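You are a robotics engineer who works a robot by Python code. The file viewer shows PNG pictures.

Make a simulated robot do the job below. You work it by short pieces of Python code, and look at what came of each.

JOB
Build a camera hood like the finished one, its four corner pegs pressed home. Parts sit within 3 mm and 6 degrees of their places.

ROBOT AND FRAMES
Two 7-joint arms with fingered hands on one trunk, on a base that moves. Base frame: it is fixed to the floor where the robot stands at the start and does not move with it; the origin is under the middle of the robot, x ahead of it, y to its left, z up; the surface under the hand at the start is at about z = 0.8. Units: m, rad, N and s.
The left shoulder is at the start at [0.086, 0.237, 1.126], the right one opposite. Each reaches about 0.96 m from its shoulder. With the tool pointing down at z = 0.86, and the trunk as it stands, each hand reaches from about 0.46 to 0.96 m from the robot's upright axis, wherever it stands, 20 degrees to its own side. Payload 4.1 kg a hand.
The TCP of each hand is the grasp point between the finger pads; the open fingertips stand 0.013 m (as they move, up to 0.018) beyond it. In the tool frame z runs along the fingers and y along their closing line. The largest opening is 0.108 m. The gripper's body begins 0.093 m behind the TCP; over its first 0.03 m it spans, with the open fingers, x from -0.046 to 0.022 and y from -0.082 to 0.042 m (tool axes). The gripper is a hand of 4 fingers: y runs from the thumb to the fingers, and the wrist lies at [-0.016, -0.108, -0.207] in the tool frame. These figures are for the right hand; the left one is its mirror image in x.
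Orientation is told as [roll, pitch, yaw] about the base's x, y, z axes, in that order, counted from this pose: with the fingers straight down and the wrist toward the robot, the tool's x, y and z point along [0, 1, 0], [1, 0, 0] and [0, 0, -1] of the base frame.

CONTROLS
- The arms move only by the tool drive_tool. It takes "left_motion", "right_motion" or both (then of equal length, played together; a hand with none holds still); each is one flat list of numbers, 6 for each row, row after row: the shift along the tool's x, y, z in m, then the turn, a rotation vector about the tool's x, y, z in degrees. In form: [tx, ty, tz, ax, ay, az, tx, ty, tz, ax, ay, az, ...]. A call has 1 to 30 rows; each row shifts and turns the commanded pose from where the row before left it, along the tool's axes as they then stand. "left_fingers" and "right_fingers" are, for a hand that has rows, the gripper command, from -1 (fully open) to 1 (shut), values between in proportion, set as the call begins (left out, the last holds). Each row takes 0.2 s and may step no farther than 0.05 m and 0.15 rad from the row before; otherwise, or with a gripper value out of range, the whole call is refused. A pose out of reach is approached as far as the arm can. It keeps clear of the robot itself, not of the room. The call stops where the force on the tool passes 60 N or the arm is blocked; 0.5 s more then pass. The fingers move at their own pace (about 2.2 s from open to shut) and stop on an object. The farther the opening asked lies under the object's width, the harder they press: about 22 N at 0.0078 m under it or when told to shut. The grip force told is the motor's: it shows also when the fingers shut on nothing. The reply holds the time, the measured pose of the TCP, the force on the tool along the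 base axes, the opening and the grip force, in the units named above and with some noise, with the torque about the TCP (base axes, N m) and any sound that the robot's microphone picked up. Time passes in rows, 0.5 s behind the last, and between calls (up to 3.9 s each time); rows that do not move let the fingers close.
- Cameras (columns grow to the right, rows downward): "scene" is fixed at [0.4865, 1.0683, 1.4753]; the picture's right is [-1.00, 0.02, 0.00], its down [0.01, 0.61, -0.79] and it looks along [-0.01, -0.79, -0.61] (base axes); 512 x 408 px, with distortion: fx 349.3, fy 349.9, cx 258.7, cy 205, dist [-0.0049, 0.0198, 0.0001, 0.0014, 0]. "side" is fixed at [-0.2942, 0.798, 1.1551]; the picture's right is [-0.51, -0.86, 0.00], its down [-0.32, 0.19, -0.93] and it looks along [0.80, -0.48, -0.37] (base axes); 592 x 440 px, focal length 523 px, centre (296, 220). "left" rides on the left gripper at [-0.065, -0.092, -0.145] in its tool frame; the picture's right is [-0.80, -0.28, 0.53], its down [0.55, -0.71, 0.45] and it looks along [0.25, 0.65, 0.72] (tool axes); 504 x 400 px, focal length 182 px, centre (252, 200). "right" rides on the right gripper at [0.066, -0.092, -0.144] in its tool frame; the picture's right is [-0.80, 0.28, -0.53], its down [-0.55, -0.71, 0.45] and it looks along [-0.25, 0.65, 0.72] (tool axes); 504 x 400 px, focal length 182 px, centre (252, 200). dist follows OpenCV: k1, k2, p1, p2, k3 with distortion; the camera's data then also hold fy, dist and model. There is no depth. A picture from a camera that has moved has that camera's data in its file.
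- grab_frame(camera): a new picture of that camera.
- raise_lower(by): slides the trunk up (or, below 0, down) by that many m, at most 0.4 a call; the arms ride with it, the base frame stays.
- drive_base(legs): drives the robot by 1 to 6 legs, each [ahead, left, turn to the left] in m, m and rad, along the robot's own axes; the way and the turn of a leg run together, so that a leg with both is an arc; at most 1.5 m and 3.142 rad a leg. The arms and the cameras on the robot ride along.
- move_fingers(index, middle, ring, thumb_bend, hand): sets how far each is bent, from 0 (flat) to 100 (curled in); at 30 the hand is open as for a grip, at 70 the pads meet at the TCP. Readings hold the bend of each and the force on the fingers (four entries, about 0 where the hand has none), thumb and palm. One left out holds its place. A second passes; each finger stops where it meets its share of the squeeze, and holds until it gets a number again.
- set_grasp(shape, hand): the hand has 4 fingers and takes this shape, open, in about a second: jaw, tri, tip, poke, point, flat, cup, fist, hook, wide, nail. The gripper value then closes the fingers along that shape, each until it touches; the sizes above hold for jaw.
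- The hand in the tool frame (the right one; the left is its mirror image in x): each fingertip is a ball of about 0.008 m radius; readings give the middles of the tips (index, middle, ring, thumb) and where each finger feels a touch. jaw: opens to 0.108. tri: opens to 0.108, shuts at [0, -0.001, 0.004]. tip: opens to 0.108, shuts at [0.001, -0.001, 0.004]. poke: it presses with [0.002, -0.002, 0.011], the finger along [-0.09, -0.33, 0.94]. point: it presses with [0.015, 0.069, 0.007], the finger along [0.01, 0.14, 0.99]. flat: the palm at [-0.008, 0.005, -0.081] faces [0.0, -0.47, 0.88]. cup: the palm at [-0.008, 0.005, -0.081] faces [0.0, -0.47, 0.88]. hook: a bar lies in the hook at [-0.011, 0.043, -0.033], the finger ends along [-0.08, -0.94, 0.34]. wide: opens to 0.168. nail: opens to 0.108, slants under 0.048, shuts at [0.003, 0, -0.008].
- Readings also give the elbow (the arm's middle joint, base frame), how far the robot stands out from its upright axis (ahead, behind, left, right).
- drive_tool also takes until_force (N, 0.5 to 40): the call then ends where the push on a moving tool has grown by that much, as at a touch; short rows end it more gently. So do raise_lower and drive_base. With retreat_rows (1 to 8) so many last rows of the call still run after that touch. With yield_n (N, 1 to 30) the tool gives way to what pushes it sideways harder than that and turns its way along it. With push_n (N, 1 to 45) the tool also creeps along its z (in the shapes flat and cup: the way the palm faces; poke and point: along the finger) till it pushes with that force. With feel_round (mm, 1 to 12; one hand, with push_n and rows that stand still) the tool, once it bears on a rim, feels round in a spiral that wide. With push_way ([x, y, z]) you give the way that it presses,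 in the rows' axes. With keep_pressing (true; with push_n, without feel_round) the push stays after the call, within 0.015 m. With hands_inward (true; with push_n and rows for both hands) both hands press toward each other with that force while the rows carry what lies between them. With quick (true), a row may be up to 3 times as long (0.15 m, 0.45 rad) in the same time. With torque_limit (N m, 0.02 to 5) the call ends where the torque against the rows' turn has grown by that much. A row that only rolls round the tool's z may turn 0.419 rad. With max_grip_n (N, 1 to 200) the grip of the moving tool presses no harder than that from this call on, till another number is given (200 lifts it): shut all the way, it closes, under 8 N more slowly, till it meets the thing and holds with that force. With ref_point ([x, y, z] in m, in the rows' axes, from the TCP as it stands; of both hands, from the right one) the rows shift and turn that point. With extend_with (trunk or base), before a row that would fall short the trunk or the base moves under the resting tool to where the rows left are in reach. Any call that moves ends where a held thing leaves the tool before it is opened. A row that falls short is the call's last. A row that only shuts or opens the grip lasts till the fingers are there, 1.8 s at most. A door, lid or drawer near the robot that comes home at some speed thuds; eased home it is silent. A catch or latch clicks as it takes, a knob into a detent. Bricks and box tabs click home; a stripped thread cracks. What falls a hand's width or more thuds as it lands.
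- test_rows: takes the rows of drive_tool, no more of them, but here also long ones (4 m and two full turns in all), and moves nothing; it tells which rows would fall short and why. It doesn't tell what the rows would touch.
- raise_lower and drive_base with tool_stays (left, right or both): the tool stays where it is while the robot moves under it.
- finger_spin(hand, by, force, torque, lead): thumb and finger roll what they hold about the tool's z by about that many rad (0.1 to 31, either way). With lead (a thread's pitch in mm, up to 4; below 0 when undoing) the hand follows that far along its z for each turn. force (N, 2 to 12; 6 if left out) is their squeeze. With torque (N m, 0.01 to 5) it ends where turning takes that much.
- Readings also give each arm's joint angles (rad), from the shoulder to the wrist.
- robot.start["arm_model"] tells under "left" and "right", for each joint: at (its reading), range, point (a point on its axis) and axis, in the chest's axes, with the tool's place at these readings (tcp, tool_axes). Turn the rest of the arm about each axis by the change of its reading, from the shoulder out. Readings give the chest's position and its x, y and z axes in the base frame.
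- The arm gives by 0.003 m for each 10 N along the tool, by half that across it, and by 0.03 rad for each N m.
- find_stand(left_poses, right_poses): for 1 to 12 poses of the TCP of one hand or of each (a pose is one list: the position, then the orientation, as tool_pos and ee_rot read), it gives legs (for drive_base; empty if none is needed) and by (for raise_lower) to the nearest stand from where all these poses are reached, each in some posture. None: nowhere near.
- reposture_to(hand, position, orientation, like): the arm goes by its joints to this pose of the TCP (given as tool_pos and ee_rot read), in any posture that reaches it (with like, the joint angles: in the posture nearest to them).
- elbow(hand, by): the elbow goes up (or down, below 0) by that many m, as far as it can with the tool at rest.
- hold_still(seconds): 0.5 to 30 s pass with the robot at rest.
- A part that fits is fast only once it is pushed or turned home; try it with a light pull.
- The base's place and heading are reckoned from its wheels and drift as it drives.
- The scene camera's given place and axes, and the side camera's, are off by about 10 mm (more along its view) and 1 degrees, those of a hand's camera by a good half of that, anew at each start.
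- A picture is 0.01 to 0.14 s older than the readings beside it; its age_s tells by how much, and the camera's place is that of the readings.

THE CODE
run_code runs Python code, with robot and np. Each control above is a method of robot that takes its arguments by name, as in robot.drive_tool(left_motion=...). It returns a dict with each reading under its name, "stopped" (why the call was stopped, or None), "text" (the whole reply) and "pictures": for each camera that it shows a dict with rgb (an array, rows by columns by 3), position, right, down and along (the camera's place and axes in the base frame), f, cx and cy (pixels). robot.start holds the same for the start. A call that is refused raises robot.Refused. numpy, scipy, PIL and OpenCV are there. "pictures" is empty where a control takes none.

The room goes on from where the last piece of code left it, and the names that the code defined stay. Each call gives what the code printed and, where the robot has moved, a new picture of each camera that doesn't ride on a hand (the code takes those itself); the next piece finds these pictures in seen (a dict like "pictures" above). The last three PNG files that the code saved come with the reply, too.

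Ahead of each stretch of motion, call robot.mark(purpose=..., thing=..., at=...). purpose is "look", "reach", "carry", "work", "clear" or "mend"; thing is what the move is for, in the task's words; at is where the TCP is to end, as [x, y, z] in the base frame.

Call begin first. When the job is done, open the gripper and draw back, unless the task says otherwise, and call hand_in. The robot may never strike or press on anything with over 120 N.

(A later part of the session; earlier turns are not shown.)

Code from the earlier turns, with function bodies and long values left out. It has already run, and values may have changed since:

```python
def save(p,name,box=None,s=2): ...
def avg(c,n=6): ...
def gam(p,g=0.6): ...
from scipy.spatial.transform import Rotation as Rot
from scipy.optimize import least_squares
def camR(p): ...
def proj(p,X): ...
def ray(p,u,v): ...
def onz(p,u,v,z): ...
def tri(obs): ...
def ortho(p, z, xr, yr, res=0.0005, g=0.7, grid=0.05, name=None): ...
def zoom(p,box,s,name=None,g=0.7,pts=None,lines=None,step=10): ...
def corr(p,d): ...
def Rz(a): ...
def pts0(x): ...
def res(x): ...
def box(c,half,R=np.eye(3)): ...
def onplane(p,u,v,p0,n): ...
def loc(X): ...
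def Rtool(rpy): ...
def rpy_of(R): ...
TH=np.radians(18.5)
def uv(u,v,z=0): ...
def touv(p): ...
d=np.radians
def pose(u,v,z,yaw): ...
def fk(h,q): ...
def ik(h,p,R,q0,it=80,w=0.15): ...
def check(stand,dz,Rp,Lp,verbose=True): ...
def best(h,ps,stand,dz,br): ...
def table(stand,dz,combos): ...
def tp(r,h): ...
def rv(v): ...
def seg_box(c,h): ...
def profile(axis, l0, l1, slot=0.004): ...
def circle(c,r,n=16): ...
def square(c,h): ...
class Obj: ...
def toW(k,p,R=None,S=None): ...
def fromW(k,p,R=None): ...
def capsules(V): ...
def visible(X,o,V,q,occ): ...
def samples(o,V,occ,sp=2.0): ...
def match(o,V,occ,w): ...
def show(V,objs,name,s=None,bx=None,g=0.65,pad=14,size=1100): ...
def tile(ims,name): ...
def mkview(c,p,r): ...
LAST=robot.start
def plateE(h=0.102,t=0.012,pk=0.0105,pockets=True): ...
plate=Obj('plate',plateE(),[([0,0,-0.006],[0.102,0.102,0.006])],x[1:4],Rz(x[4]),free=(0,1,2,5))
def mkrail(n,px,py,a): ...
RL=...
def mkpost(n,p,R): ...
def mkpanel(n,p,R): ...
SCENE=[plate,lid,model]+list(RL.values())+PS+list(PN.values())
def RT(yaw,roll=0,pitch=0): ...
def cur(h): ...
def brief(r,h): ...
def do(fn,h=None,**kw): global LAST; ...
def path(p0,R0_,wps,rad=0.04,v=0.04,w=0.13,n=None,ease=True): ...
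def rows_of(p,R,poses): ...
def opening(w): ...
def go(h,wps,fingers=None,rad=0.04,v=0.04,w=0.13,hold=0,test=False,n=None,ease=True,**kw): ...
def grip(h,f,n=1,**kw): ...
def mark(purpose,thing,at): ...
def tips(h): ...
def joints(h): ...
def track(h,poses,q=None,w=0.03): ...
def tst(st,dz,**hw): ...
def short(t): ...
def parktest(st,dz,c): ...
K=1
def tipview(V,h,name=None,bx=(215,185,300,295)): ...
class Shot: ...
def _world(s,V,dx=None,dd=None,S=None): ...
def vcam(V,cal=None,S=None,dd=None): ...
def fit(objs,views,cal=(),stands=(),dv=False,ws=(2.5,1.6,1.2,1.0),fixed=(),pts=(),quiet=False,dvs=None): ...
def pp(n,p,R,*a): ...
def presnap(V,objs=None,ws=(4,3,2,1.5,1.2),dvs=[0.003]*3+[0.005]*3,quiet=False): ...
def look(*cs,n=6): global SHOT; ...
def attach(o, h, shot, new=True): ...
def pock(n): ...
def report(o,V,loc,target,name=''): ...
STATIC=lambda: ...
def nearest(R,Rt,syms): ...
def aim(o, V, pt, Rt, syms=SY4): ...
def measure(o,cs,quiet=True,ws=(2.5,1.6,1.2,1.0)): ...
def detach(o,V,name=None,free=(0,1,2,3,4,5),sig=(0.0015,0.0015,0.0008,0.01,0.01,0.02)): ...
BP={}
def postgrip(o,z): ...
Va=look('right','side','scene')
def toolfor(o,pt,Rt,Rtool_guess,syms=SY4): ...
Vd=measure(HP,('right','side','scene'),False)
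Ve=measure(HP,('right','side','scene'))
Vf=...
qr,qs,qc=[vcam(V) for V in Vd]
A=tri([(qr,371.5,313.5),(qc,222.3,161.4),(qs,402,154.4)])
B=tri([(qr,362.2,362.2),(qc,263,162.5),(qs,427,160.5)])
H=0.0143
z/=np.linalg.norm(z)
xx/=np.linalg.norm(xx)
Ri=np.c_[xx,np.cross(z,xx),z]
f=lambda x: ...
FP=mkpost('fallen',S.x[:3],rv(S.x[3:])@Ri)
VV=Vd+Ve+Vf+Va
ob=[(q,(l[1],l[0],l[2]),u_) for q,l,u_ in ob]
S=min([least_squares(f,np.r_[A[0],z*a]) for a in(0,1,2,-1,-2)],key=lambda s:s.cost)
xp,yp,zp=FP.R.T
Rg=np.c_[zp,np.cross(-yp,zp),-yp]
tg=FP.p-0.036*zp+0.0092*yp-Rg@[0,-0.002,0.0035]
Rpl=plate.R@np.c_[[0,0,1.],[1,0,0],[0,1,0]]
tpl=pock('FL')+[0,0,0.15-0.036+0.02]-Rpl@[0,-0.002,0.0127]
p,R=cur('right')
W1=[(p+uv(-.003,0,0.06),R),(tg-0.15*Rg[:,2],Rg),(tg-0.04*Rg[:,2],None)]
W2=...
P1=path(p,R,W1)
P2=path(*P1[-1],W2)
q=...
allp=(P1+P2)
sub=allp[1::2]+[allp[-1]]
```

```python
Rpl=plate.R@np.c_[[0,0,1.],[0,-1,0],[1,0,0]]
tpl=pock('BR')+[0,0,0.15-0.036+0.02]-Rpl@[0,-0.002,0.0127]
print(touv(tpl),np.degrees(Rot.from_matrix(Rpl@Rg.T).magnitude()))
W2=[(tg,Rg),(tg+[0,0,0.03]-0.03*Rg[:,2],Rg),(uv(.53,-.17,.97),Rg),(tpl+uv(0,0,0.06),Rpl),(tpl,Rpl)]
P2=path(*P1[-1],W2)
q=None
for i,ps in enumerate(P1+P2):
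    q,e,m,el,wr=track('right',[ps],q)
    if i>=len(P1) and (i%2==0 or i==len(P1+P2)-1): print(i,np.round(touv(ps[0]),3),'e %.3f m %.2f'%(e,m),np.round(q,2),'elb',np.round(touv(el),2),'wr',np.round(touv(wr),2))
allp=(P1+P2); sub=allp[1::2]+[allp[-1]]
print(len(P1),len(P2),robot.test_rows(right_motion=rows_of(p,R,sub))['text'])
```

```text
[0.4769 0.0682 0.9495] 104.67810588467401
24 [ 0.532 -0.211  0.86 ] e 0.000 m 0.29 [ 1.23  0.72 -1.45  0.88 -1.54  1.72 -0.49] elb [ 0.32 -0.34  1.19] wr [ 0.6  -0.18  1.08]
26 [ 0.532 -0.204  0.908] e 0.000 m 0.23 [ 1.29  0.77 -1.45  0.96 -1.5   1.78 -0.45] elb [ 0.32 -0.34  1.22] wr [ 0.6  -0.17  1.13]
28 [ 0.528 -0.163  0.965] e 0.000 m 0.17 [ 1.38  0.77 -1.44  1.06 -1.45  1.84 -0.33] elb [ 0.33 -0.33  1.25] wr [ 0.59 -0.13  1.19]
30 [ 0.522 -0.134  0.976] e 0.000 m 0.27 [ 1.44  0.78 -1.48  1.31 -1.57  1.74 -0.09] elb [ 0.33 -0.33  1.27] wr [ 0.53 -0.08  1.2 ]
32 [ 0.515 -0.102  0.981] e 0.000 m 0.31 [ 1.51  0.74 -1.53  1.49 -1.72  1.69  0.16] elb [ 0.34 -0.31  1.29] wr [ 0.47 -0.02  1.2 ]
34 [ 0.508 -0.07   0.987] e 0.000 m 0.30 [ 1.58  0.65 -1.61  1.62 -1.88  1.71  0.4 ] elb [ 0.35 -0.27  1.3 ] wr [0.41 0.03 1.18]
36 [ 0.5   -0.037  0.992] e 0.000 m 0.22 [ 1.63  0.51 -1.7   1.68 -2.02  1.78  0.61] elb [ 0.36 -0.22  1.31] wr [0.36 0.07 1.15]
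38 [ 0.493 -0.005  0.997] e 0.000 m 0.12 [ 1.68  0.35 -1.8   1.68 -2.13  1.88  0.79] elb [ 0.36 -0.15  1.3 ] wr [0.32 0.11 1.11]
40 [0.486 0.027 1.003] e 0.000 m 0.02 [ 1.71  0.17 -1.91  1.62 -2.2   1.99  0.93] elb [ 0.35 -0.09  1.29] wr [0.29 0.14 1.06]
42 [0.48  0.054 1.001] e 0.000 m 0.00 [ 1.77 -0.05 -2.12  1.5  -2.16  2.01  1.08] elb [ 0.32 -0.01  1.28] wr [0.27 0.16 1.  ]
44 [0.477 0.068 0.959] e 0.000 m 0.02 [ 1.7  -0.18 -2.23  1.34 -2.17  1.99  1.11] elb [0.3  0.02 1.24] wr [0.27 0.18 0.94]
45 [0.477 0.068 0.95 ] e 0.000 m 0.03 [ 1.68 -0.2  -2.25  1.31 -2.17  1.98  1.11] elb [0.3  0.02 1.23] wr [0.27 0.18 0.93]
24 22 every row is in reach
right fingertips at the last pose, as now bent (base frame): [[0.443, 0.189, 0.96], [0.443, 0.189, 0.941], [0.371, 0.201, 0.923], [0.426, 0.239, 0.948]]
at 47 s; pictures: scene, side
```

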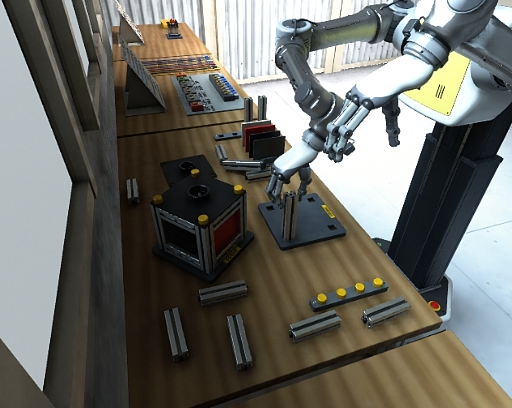

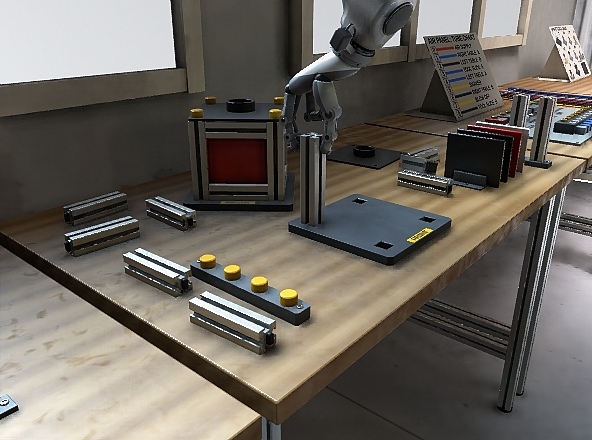

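```python
ch=np.array(LAST['chest position']); hd=Rz(LAST['robot x, y, heading'][2])
def ikw(h,p,R,q0,w=0.15,it=80):
    ch=np.array(LAST['chest position']); hd=Rz(LAST['robot x, y, heading'][2])
    p,R=fromW(K,p,R); q,e,m,pts=ik(h,hd.T@(p-ch),hd.T@R,q0,it=it,w=w); return q,e,m,touv(toW(K,hd@pts[3]+ch)),touv(toW(K,hd@pts[5]+ch))
def fkw(h,q):
    ch=np.array(LAST['chest position']); hd=Rz(LAST['robot x, y, heading'][2]); p,R,pts,_=fk(h,q); p,R=toW(K,hd@p+ch,hd@R); return p,R,toW(K,hd@pts[3]+ch),toW(K,hd@pts[5]+ch)
for tilt in(0,8):
    Rq=Rpl@rv([0,-d(tilt),0]); print('a',tilt,touv(Rq[:,2]),ikw('right',tpl-[0,0,0.02],Rq,q,it=150))
    Rq=Rg@rv([0,-d(tilt),0]); print('g',tilt,ikw('right',tg,Rq,[1.23,0.72,-1.45,0.88,-1.54,1.72,-0.49],it=150)[1:3])
Rv=plate.R@np.c_[[0,0,1.],[1,0,0],[0,1,0]]
for pk in('FL','FR'):
  tv=pock(pk)+[0,0,0.15-0.036]-Rv@[0,-0.002,0.0127]
  for s in([0.9,0.6,-1.3,1.9,-1.0,-0.6,-2.0],[0.6,0.6,-1.0,1.9,-1.5,-0.4,-2.5],[1.2,0.5,-1.6,1.9,0,-0.9,2.0],[1.0,0.5,-1.3,1.9,2.5,0.8,-0.2]):
    o=ikw('right',tv,Rv,s,w=0.03); print(pk,np.round(o[0],2),'e %.3f m %.2f'%o[1:3],o[3],o[4])
```

```text
a 0 [1.     0.0044 0.    ] (array([ 1.656 , -0.248 , -2.3191,  1.2519, -2.1253,  1.9315,  1.1303]), np.float64(3.672486681408643e-16), np.float64(0.07565759423669549), array([0.2909, 0.0352, 1.2144]), array([0.2695, 0.1754, 0.9134]))
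g 0 (np.float64(3.3246740249087927e-16), np.float64(0.4360362417416823))
a 8 [ 0.9903  0.0043 -0.1392] (array([ 1.7133, -0.2021, -2.2685,  1.3263, -2.0727,  1.8558,  1.0577]), np.float64(2.6338664042045526e-16), np.float64(0.15128587641373015), array([0.2988, 0.0286, 1.2393]), array([0.2693, 0.1754, 0.9423]))
g 8 (np.float64(3.4868820900313085e-16), np.float64(0.362859728210303))
FL [ 0.77  0.56 -1.6   1.7  -1.33 -0.7  -2.47] e 0.000 m 0.53 [ 0.2366 -0.3263  1.0154] [ 0.2438 -0.0104  0.9133]
FL [ 0.47  0.5  -1.23  1.69 -1.49 -0.37 -2.58] e 0.000 m 0.42 [ 0.1529 -0.3278  0.947 ] [ 0.2438 -0.0104  0.9133]
FL [ 0.11  0.26 -0.92  1.76 -0.68 -0.07  2.5 ] e 0.000 m 0.50 [ 0.0232 -0.2589  0.8778] [ 0.2438 -0.0104  0.9133]
FL [ 0.71  0.58 -1.37  2.05  2.32  0.66  0.05] e 0.000 m 0.46 [ 0.2247 -0.3384  1.0099] [ 0.2438 -0.0105  0.9133]
FR [ 0.64  0.9  -1.46  1.81 -1.72 -0.58 -2.09] e 0.000 m 0.70 [ 0.1774 -0.4423  1.0565] [ 0.2444 -0.1505  0.9133]
FR [ 0.47  0.87 -1.21  1.82 -1.9  -0.4  -2.  ] e 0.000 m 0.69 [ 0.1361 -0.4447  1.023 ] [ 0.2444 -0.1505  0.9133]
FR [ 0.01  0.54 -0.78  1.89 -0.56  0.1   2.51] e 0.000 m 0.49 [-0.0127 -0.3648  0.9101] [ 0.2444 -0.1504  0.9133]
FR [ 0.52  0.91 -1.25  2.19  2.07  0.47  0.29] e 0.000 m 0.32 [ 0.1458 -0.4535  1.0411] [ 0.2445 -0.1505  0.9133]
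at 47 s; pictures: none, as the robot has not moved
```

```python
def fpgrasp():
    xp,yp,zp=FP.R.T
    Rg=np.c_[zp,np.cross(-yp,zp),-yp]@rv([0,-d(7),0])
    return FP.p-0.037*zp+0.0088*yp-Rg@[0,-0.0015,0.0035],Rg
tg,Rg=fpgrasp()
p,R=cur('right')
mark('mend','fallen corner post',tg)
r=go('right',[(p+uv(-.004,0,0.07),R),(tg-0.14*Rg[:,2],Rg),(tg-0.04*Rg[:,2],None)],rad=0.045,fingers=opening(0.046))
tips('right');joints('right')
Va=look('right','side','scene'); presnap(Va[0])
fit([FP,BP['BL']],Va+Vd,dv=True,fixed=[x for x in SCENE if x not in(FP,BP['BL'])],ws=(1.5,1.2,1))
show(Va[0],SCENE,'a.png',s=3,bx=(0,0,504,400));show(Va[1],[FP],'b.png',bx=(380,60,520,200))
```

```text
t52.7 right uvz [ 537.4 -219.9  876.7] rpy [ -18.79   11.29 -133.67] F [-0.2  1.3 -0.9] T [-0.01  0.   -0.02] open 42.1 grip 0.0 stop: None
   > right joints allow a turn about the tool's z of: [0.698, -2.269]
[[9.8, 31.5, 3.9], [-9.5, 31.0, 4.5], [-28.1, -7.8, -60.1], [-3.7, -30.3, 4.1]] [0.1, 0.1, 0.0, 0.0, 0.0, 0.1] [53.0, 53.0, 95.0, 55.0]
right q [ 1.278  0.726 -1.518  0.791 -1.407  1.766 -0.644] marg [1.69 1.13 1.05 0.76 1.46 0.24 2.36] elbow [ 0.324 -0.336  1.202] chest [-0.1221, 0.0105, 1.2472] [-0.1294, 0.0093, 0.334]
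rms px 0.43 n 2029
 dl 52.7 right [-1.2  1.7 -0.4] [ 2.   0.7 -1. ] sd [0.1 0.1 0.1 0.4 0.7 0.4]
rms px 0.37 n 15518
fallen  uvz [ 559.7 -223.   817.2] rpy [101.69 -11.44  46.58] sd [0.21 0.16 0.21 6.57 3.52 2.26]
BL      uvz [488.7 210.7 965. ] rpy [-0.01  0.    1.  ] sd [ 0.37  0.35  0.28  4.07  4.22 12.16]
 dl 52.7 right [-1.2  1.7 -0.4] [ 1.7  0.7 -1.1] sd [0.1 0.1 0.1 0.4 0.7 0.4]
 dl 42.7 right [ 0.2  1.2 -0.3] [ 1.8 -0.5  0.9] sd [0.2 0.1 0.1 0.3 0.7 0.3]
at 53 s; pictures: scene, side, a.png, b.png
```

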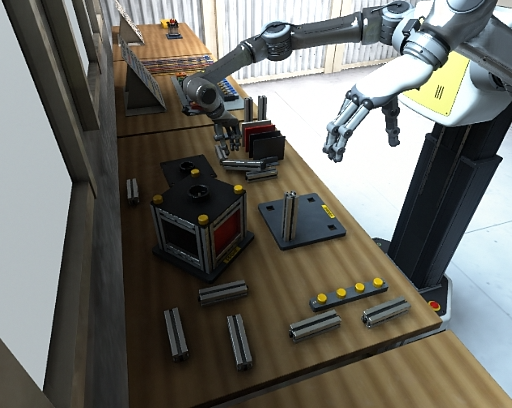

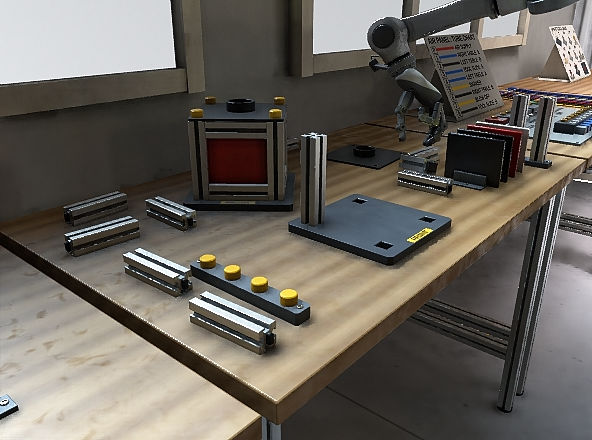

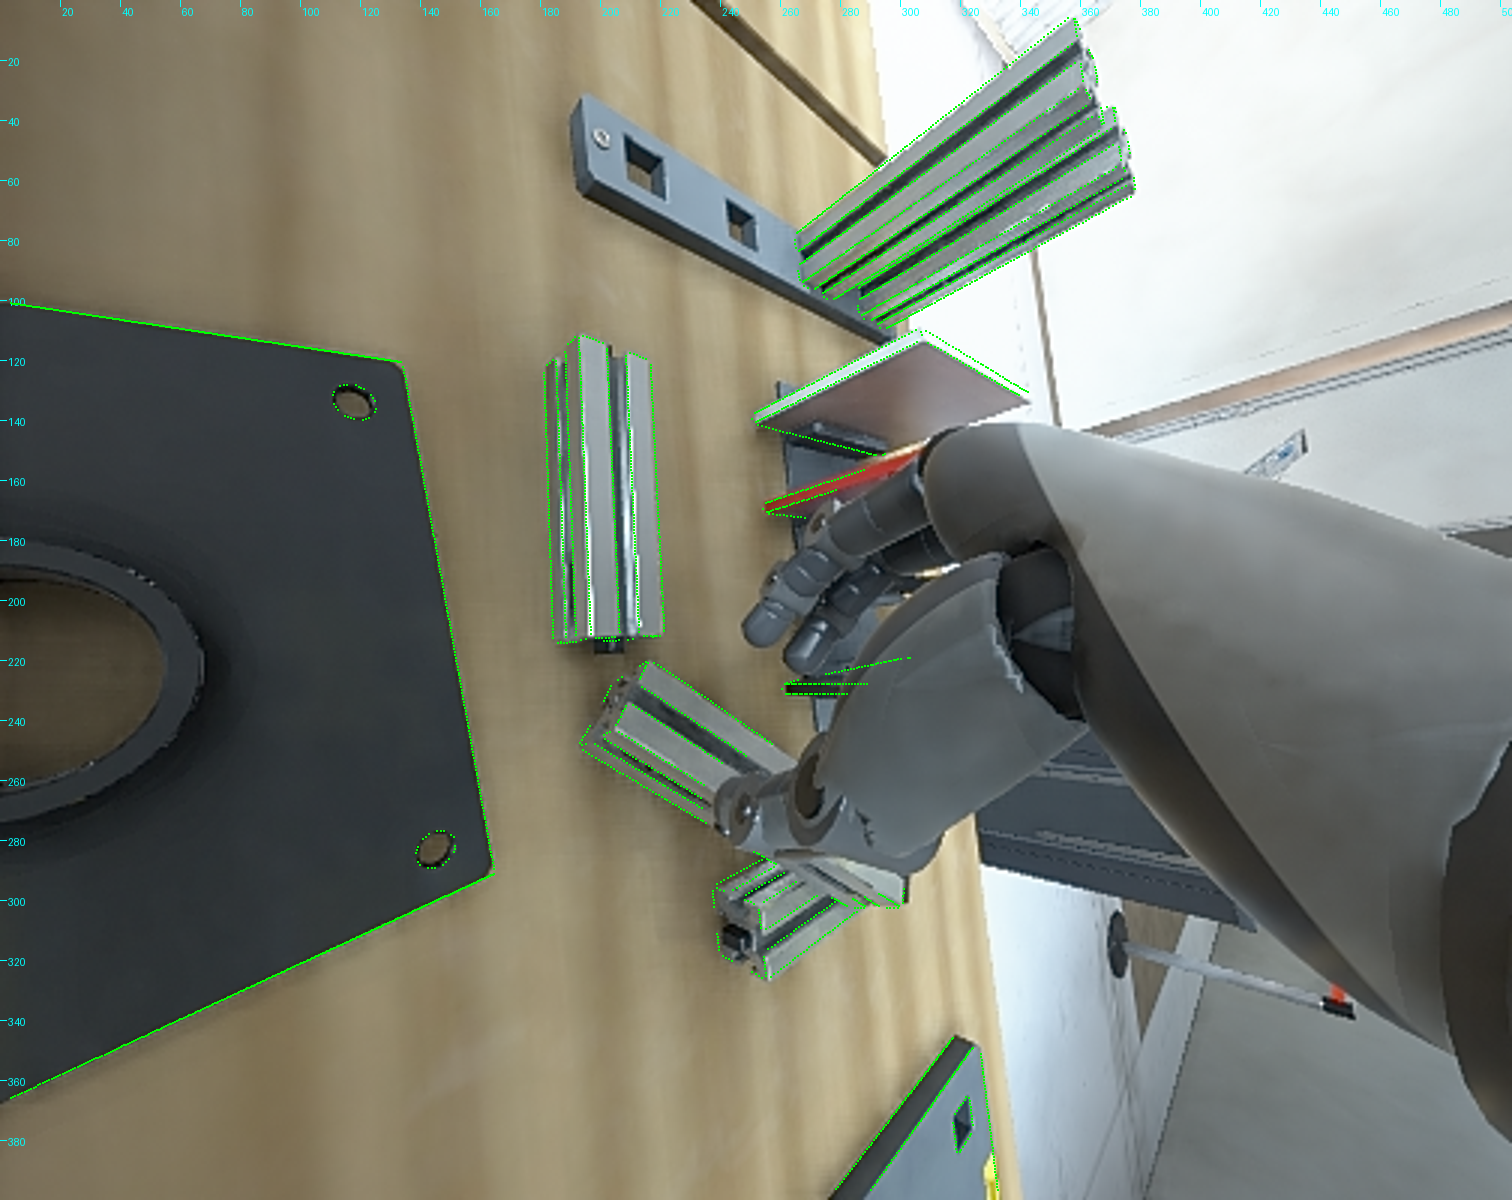

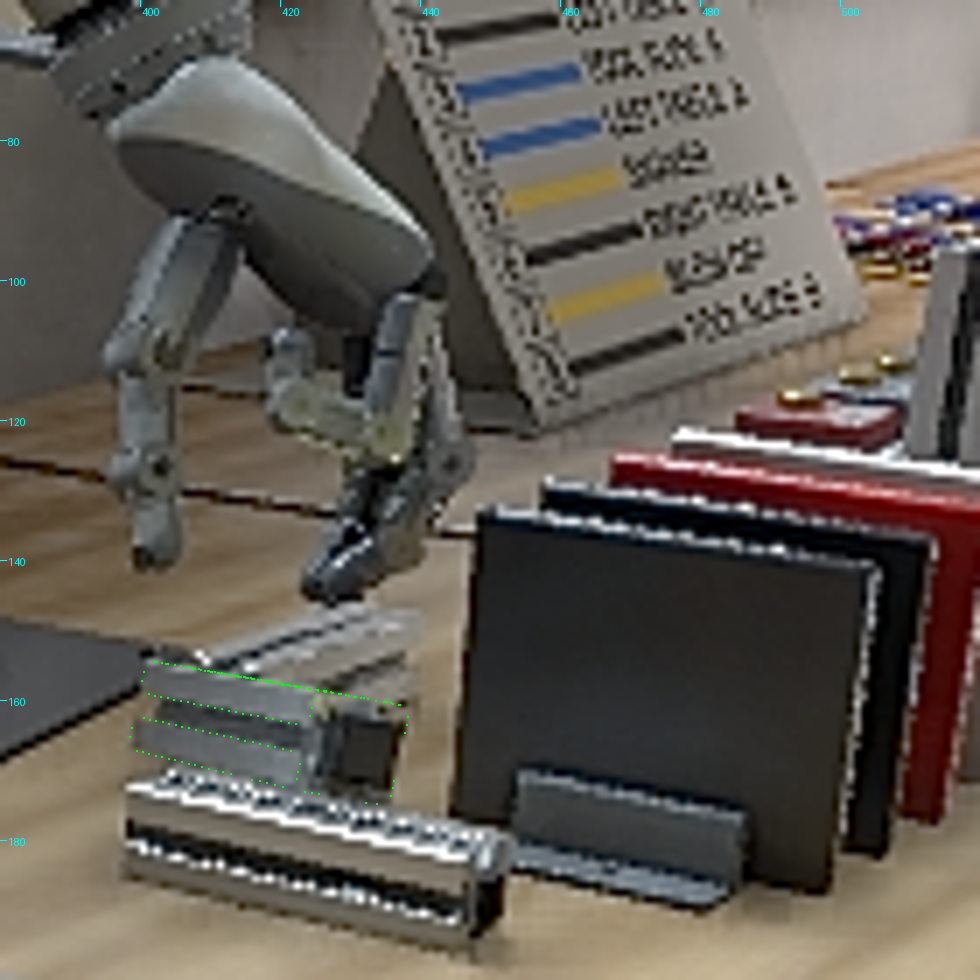

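```python
def rd(sh,h,p,R):
    x=sh.dl[h]; return p-x[:3],rv(-x[3:])@R
tg,Rg=fpgrasp(); t,R=rd(Va[0]['shot'],'right',tg,Rg)
r=go('right',[(t-0.018*R[:,2],R),(t,R)],v=0.012,rad=0.01)
r=grip('right',1.0,max_grip_n=15); tips('right'); print(LAST.get('right_touch'))
Vb=look('right','side','scene'); presnap(Vb[0],[o for o in SCENE if o is not FP])
HP=attach(FP,'right',Vb[0]['shot'])
for V in Vb: V['objs']=list(SCENE)
print(HP.p,HP.R)
fit([HP],Vb); print(HP.R)
tile([show(Vb[0],[HP],None,size=800,pad=25),show(Vb[1],[HP],None,size=700,pad=25)],'a.png')
```

```text
t54.3 right uvz [ 531.6 -205.1  833.2] rpy [ -18.33   11.46 -133.56] F [ 0.3 -0.6  0.9] T [-0.03  0.02 -0.02] open 42.1 grip 0.0 stop: None
   > right joints allow a turn about the tool's z of: [0.524, -2.269]
t55.8 right uvz [ 531.5 -205.2  833.1] rpy [ -18.33   11.46 -133.44] F [-0.2 -0.3 -0.6] T [ 0.    0.   -0.01] open 26.2 grip 15.1 stop: None
   > right joints allow a turn about the tool's z of: [0.524, -2.269]
[[10.5, 20.9, 3.8], [-9.2, 21.4, 3.7], [-27.1, -8.5, -65.3], [-1.2, -20.0, 2.5]] [7.1, 7.5, 0.1, 0.0, 14.3, 0.0] [60.0, 60.0, 98.0, 61.0]
[[0.0098, 0.0161, 0.0039], [-0.0086, 0.0155, 0.0047], None, [-0.0007, -0.0143, 0.0033]]
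rms px 0.45 n 2001
 dl 55.8 right [-0.6  1.6  0.2] [ 1.9  1.1 -2.8] sd [0.1 0.1 0.1 0.4 0.6 0.4]
[ 0.0378 -0.0025  0.0052] [[-0.003  -0.1171  0.9931]
 [-1.     -0.0016 -0.0033]
 [ 0.002  -0.9931 -0.1171]]
rms px 0.51 n 365
fallen in hand [38.6 -1.5  4.3] sd [ 0.17  0.33  0.4  10.12  3.45  3.35]
[[-0.0161 -0.1231  0.9923]
 [-0.9999  0.0023 -0.016 ]
 [-0.0003 -0.9924 -0.1231]]
at 56 s; pictures: scene, side, a.png
```

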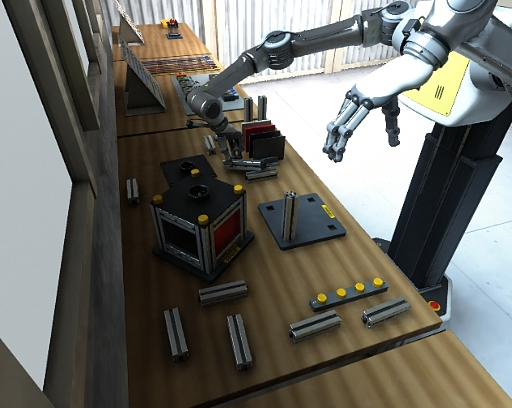

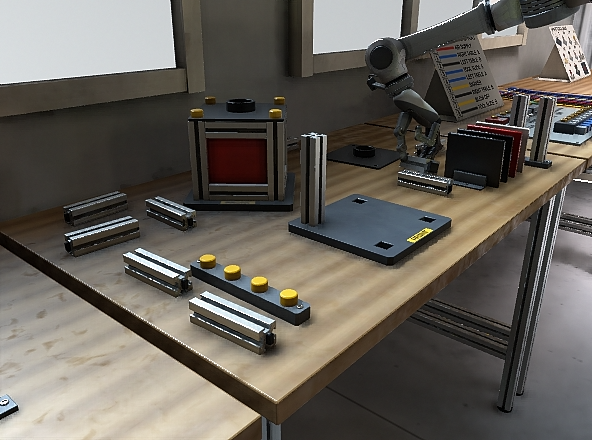

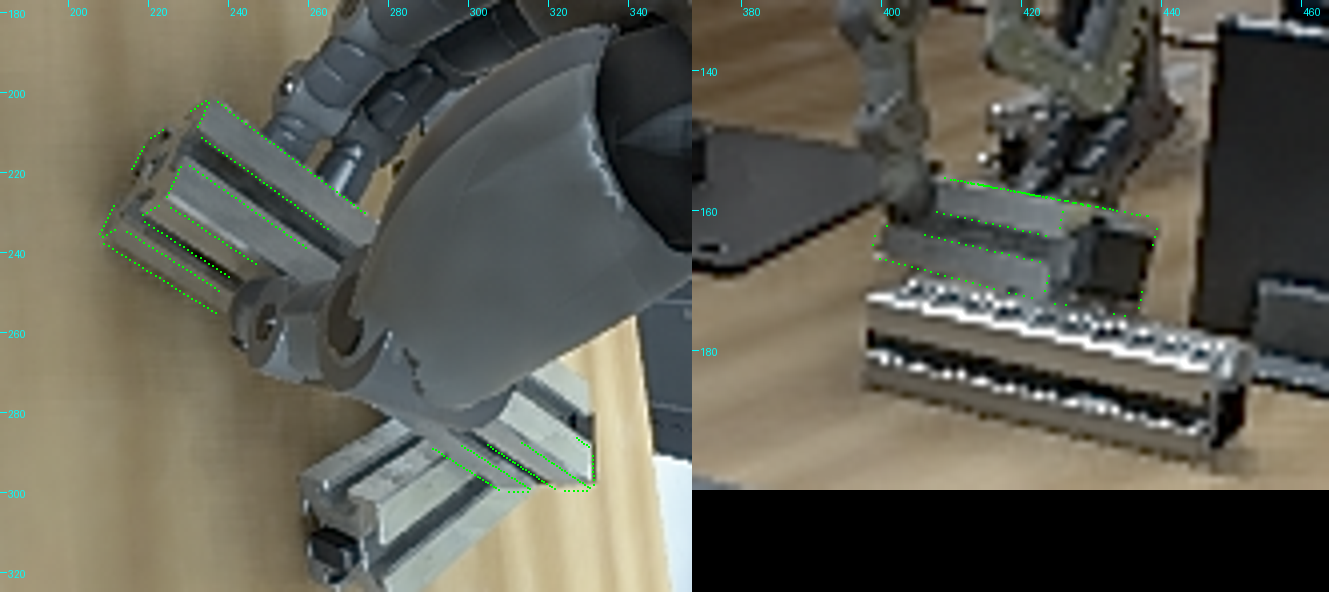

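```python
p,R=cur('right')
Rpl=plate.R@np.c_[[0,0,1.],[0,-1,0],[1,0,0]]
mark('mend','fallen corner post',toolfor(HP,pock('BR')+[0,0,0.15],plate.R,Rpl)[0])
r=go('right',[(p+[0,0,0.02]-0.02*R[:,2],R),(uv(.53,-.185,.93),R)],v=0.02)
tips('right'); print(LAST.get('right_touch'))
HP.sig=(0.003,0.05)
Vc=measure(HP,('right','side','scene'),False,ws=(3,2.5,1.6,1.2,1.0)); print(HP.R)
tile([show(Vc[0],[HP],None,size=800,pad=25),show(Vc[1],[HP],None,size=700,pad=25)],'a.png');show(Vc[2],[HP],'b.png')
```

```text
t57.9 right uvz [ 530.2 -186.4  931.1] rpy [ -18.16   11.57 -133.44] F [-1.  -0.3 -1.4] T [-0.06 -0.04  0.01] open 24.8 grip 15.2 stop: None
   > right joints allow a turn about the tool's z of: [3.665, -2.618]
[[10.5, 20.9, 3.8], [-9.2, 21.4, 3.7], [-26.6, -5.3, -70.5], [-1.2, -20.0, 2.5]] [7.4, 6.9, 0.1, 0.0, 13.9, 0.1] [60.0, 60.0, 100.0, 62.0]
[[0.0105, 0.0168, 0.0033], [-0.0091, 0.0165, 0.0035], None, [-0.001, -0.0145, 0.002]]
rms px 0.38 n 7508
fallen in hand [38.5  2.6  7.4] sd [ 0.17  0.28  0.39 10.85  3.9   3.48]
 dl 57.9 right [-0.5  2.1  0. ] [ 1.9  1.3 -2.1] sd [0.1 0.1 0.1 0.5 0.9 0.4]
[[-0.0033 -0.1232  0.9924]
 [-1.      0.0026 -0.003 ]
 [-0.0022 -0.9924 -0.1232]]
at 58 s; pictures: scene, side, a.png, b.png
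```

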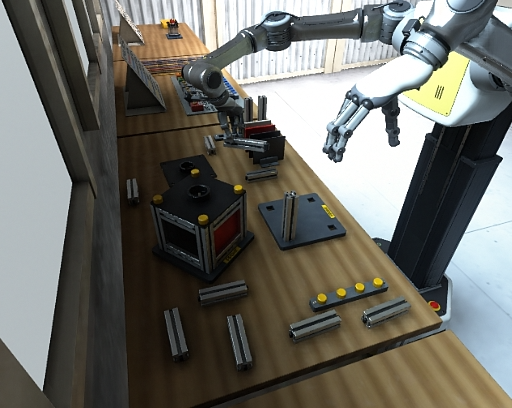

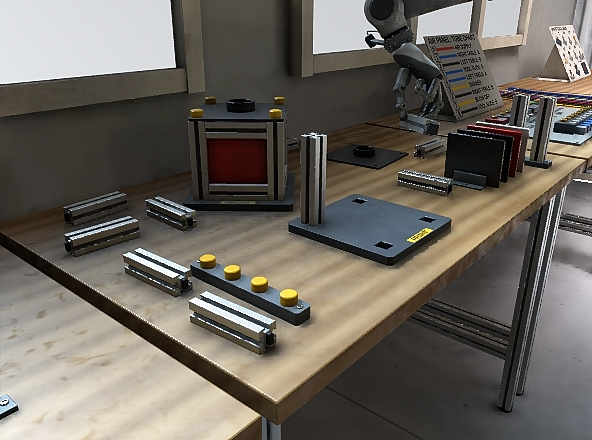

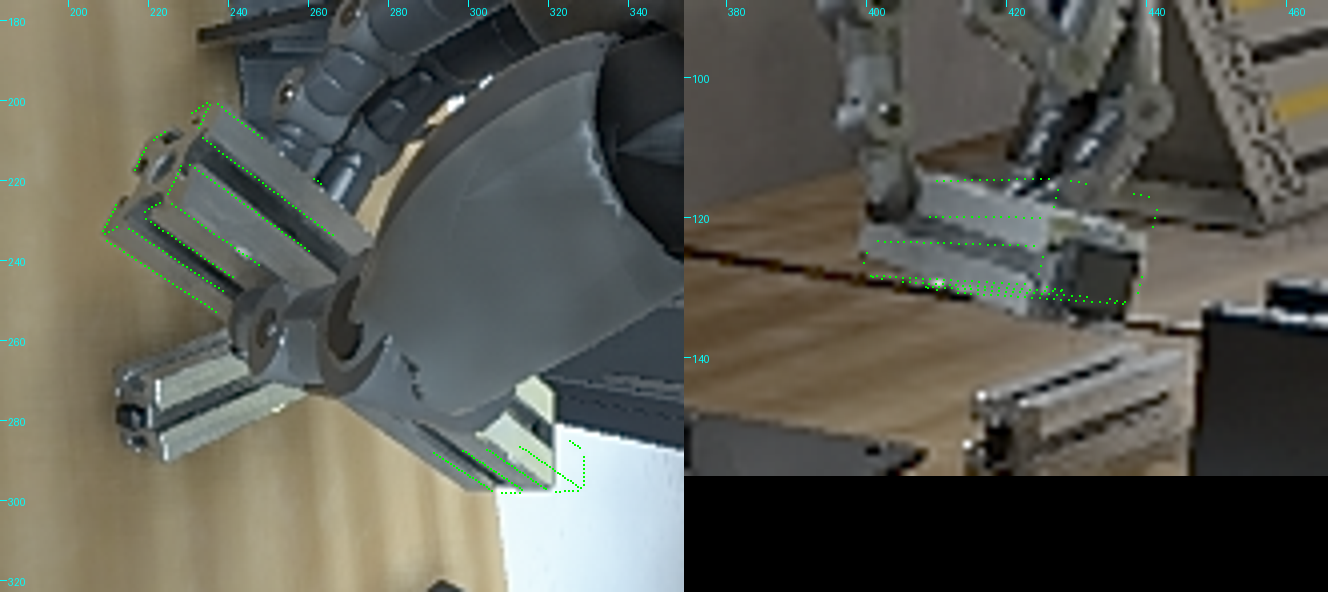

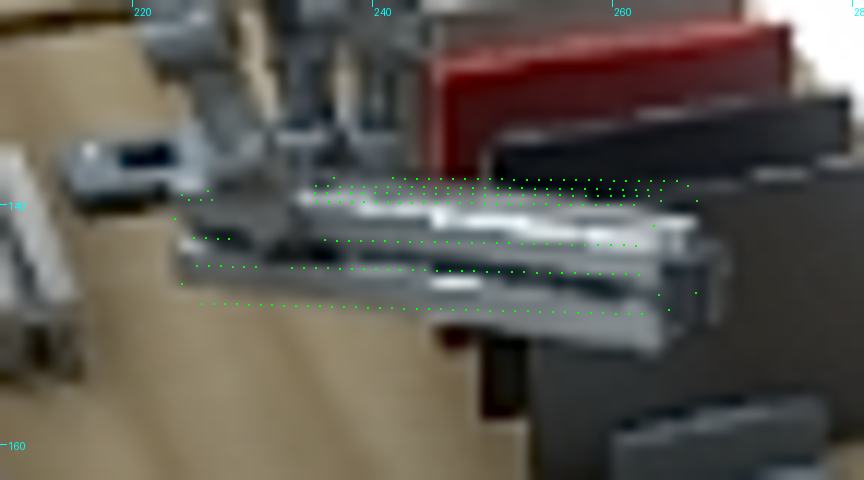

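```python
def score(o,Vs):
    s=0
    for V in Vs:
        V['caps']=capsules(V); m=match(o,V,V['objs'],1.2)
        if m is None: continue
        XL,U,N,wt,ID=m; p,R=o.world(V); r=((proj(vcam(V),XL@R.T+p)-U)*N).sum(1); s+=(wt*np.exp(-r**2/0.5)).sum()
    return s
def multi(o,Vs,starts,piv=np.array([0,0,0.0035]),ws=(2.0,1.4,1.0)):
    p0,R0_=o.p.copy(),o.R.copy(); res=[]
    for s in starts:
        s=np.array(s,float); Q=rv(d(s[3:])); o.p=Q@(p0-piv)+piv+s[:3]/1000; o.R=Q@R0_
        fit([o],Vs,ws=ws,quiet=True); res.append((score(o,Vs),o.p.copy(),o.R.copy()))
    print('scores',[round(r[0],1) for r in res]); _,o.p,o.R=max(res,key=lambda r:r[0])
    print('in hand',np.round(o.p*1000,1),'turned',np.round(np.degrees(Rot.from_matrix(o.R@R0_.T).as_rotvec()),2))
multi(HP,Vc,[(0,dy,0,0,a,0) for a in(-7,-4,4,7) for dy in(0,-2)]); print(HP.R)
tile([show(Vc[0],[HP],None,size=800,pad=25),show(Vc[1],[HP],None,size=700,pad=25)],'a.png');show(Vc[2],[HP],'b.png')
```

```text
scores [np.float64(96.4), np.float64(89.2), np.float64(97.2), np.float64(89.4), np.float64(142.8), np.float64(143.7), np.float64(140.8), np.float64(133.0)]
in hand [38.4  0.1  1.9] turned [ 0.22  5.62 -0.96]
[[-0.0204 -0.2197  0.9754]
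 [-0.9998  0.0092 -0.0188]
 [-0.0048 -0.9755 -0.2198]]
at 58 s; pictures: a.png, b.png
```

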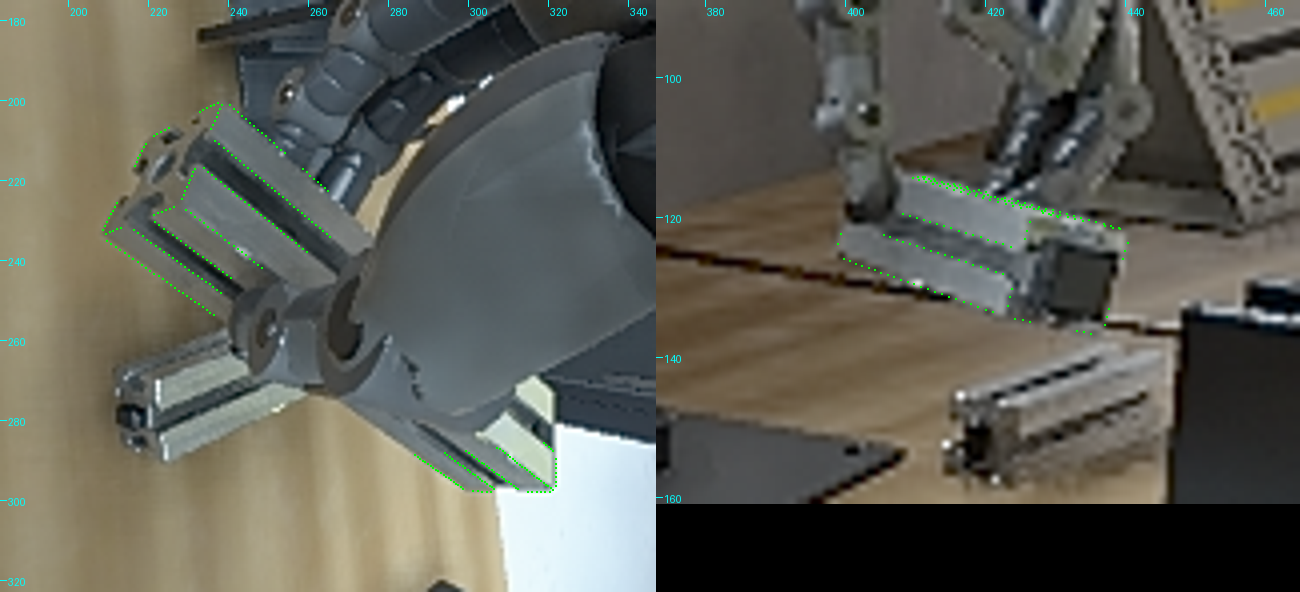

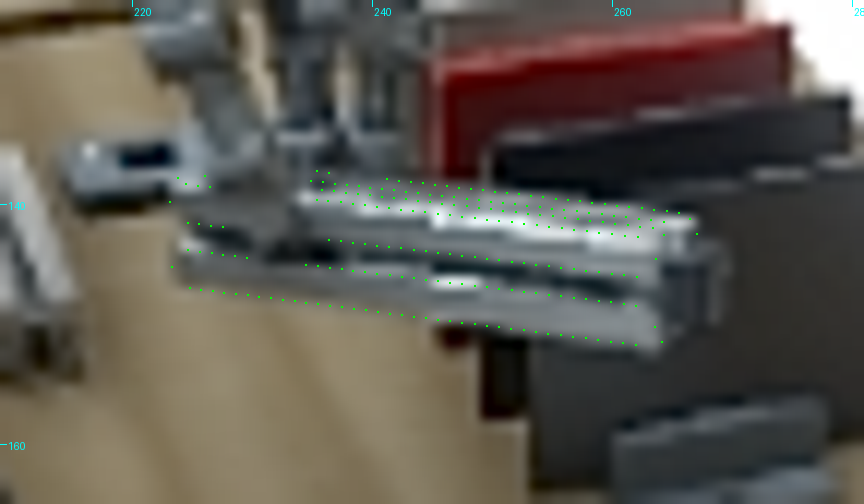

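```python
t,Rt=toolfor(HP,pock('BR')+[0,0,0.15+0.026],plate.R,Rpl)
p,R=cur('right'); W=[(uv(.525,-.15,.985),None),(t+[0,0,0.045],Rt),(t,Rt)]
for q_,Q in path(p,R,W,0.03,0.035,0.11)[::3]: print(np.round(touv(q_),3),'foot',np.round(touv(q_+Q@(HP.p+HP.R@[0,0,-.16])),3))
r=go('right',W,rad=0.03,v=0.035,w=0.11,test=True)
if 'every row' in r['text']:
    r=go('right',W,rad=0.03,v=0.035,w=0.11); tips('right'); joints('right')
    Vd=look('right','side','scene'); presnap(Vd[0])
    multi(HP,Vd,[(0,0,0,0,a,0) for a in(-6,-3,0,3)])
    fit([HP],Vd,dv=True,fixed=[x for x in SCENE if not x.hand],ws=(1.2,1.0))
    report(HP,Vd[0],[0,0,-0.15],pock('BR'))
    show(Vd[0],SCENE,'a.png',s=3,bx=(0,0,504,400));tile([show(Vd[1],[HP,plate],None,bx=(320,100,400,230),s=8),show(Vd[2],[HP,plate],None,bx=(245,140,315,230),s=10)],'b.png')
```

```text
[ 0.53  -0.182  0.937] foot [ 0.437 -0.101  0.933]
[ 0.525 -0.152  0.976] foot [ 0.433 -0.08   0.937]
[ 0.515 -0.103  0.988] foot [ 0.434 -0.045  0.915]
[ 0.504 -0.05   0.992] foot [ 0.444 -0.009  0.892]
[0.493 0.004 0.995] foot [0.461 0.026 0.878]
[0.483 0.055 0.996] foot [0.484 0.059 0.873]
[0.479 0.071 0.954] foot [0.49  0.07  0.832]
19 rows: every row is in reach
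right fingertips at the last pose, as now bent (base frame): [[0.443, 0.2, 0.963], [0.439, 0.199, 0.944], [0.357, 0.2, 0.944], [0.427, 0.238, 0.953]]
t62.3 right uvz [476.2  74.2 954.7] rpy [ 77.12   1.2  -89.95] F [ 0.7 -0.4 -0.6] T [ 0.03 -0.   -0.01] open 25.1 grip 14.3 stop: None
   > right joints allow a turn about the tool's z of: [2.443, -0.698]
[[10.5, 20.9, 3.8], [-9.2, 21.4, 3.7], [-26.6, -5.3, -70.5], [-1.2, -20.0, 2.5]] [6.9, 7.3, 0.0, 0.0, 13.9, 0.0] [60.0, 60.0, 100.0, 62.0]
right q [ 1.653 -0.028 -1.997  1.457 -2.274  2.016  0.895] marg [ 1.31  0.37  0.57  1.06  0.59 -0.01  2.11] elbow [ 0.328 -0.028  1.24 ] chest [-0.1241, 0.0135, 1.2496] [-0.1294, 0.0093, 0.334]
rms px 0.39 n 1407
 dl 62.3 right [ 1.5  1.8 -2.6] [ 2.   1.9 -2.1] sd [0.2 0.2 0.2 0.5 1.  0.5]
scores [np.float64(197.5), np.float64(197.5), np.float64(152.1), np.float64(139.1)]
in hand [38.6 -1.   2.4] turned [ 1.   -2.92 -0.53]
rms px 0.37 n 7138
fallen in hand [38.5 -0.8  2.9] sd [0.13 0.26 0.37 8.67 2.67 2.53]
 dl 62.3 right [ 1.   1.6 -2.4] [ 2.   0.7 -1.1] sd [0.2 0.1 0.2 0.4 0.8 0.4]
 off uvz [-9.18  5.38 23.82] rpy [ 3.11 -0.09 92.02]
at 62 s; pictures: scene, side, a.png, b.png
```

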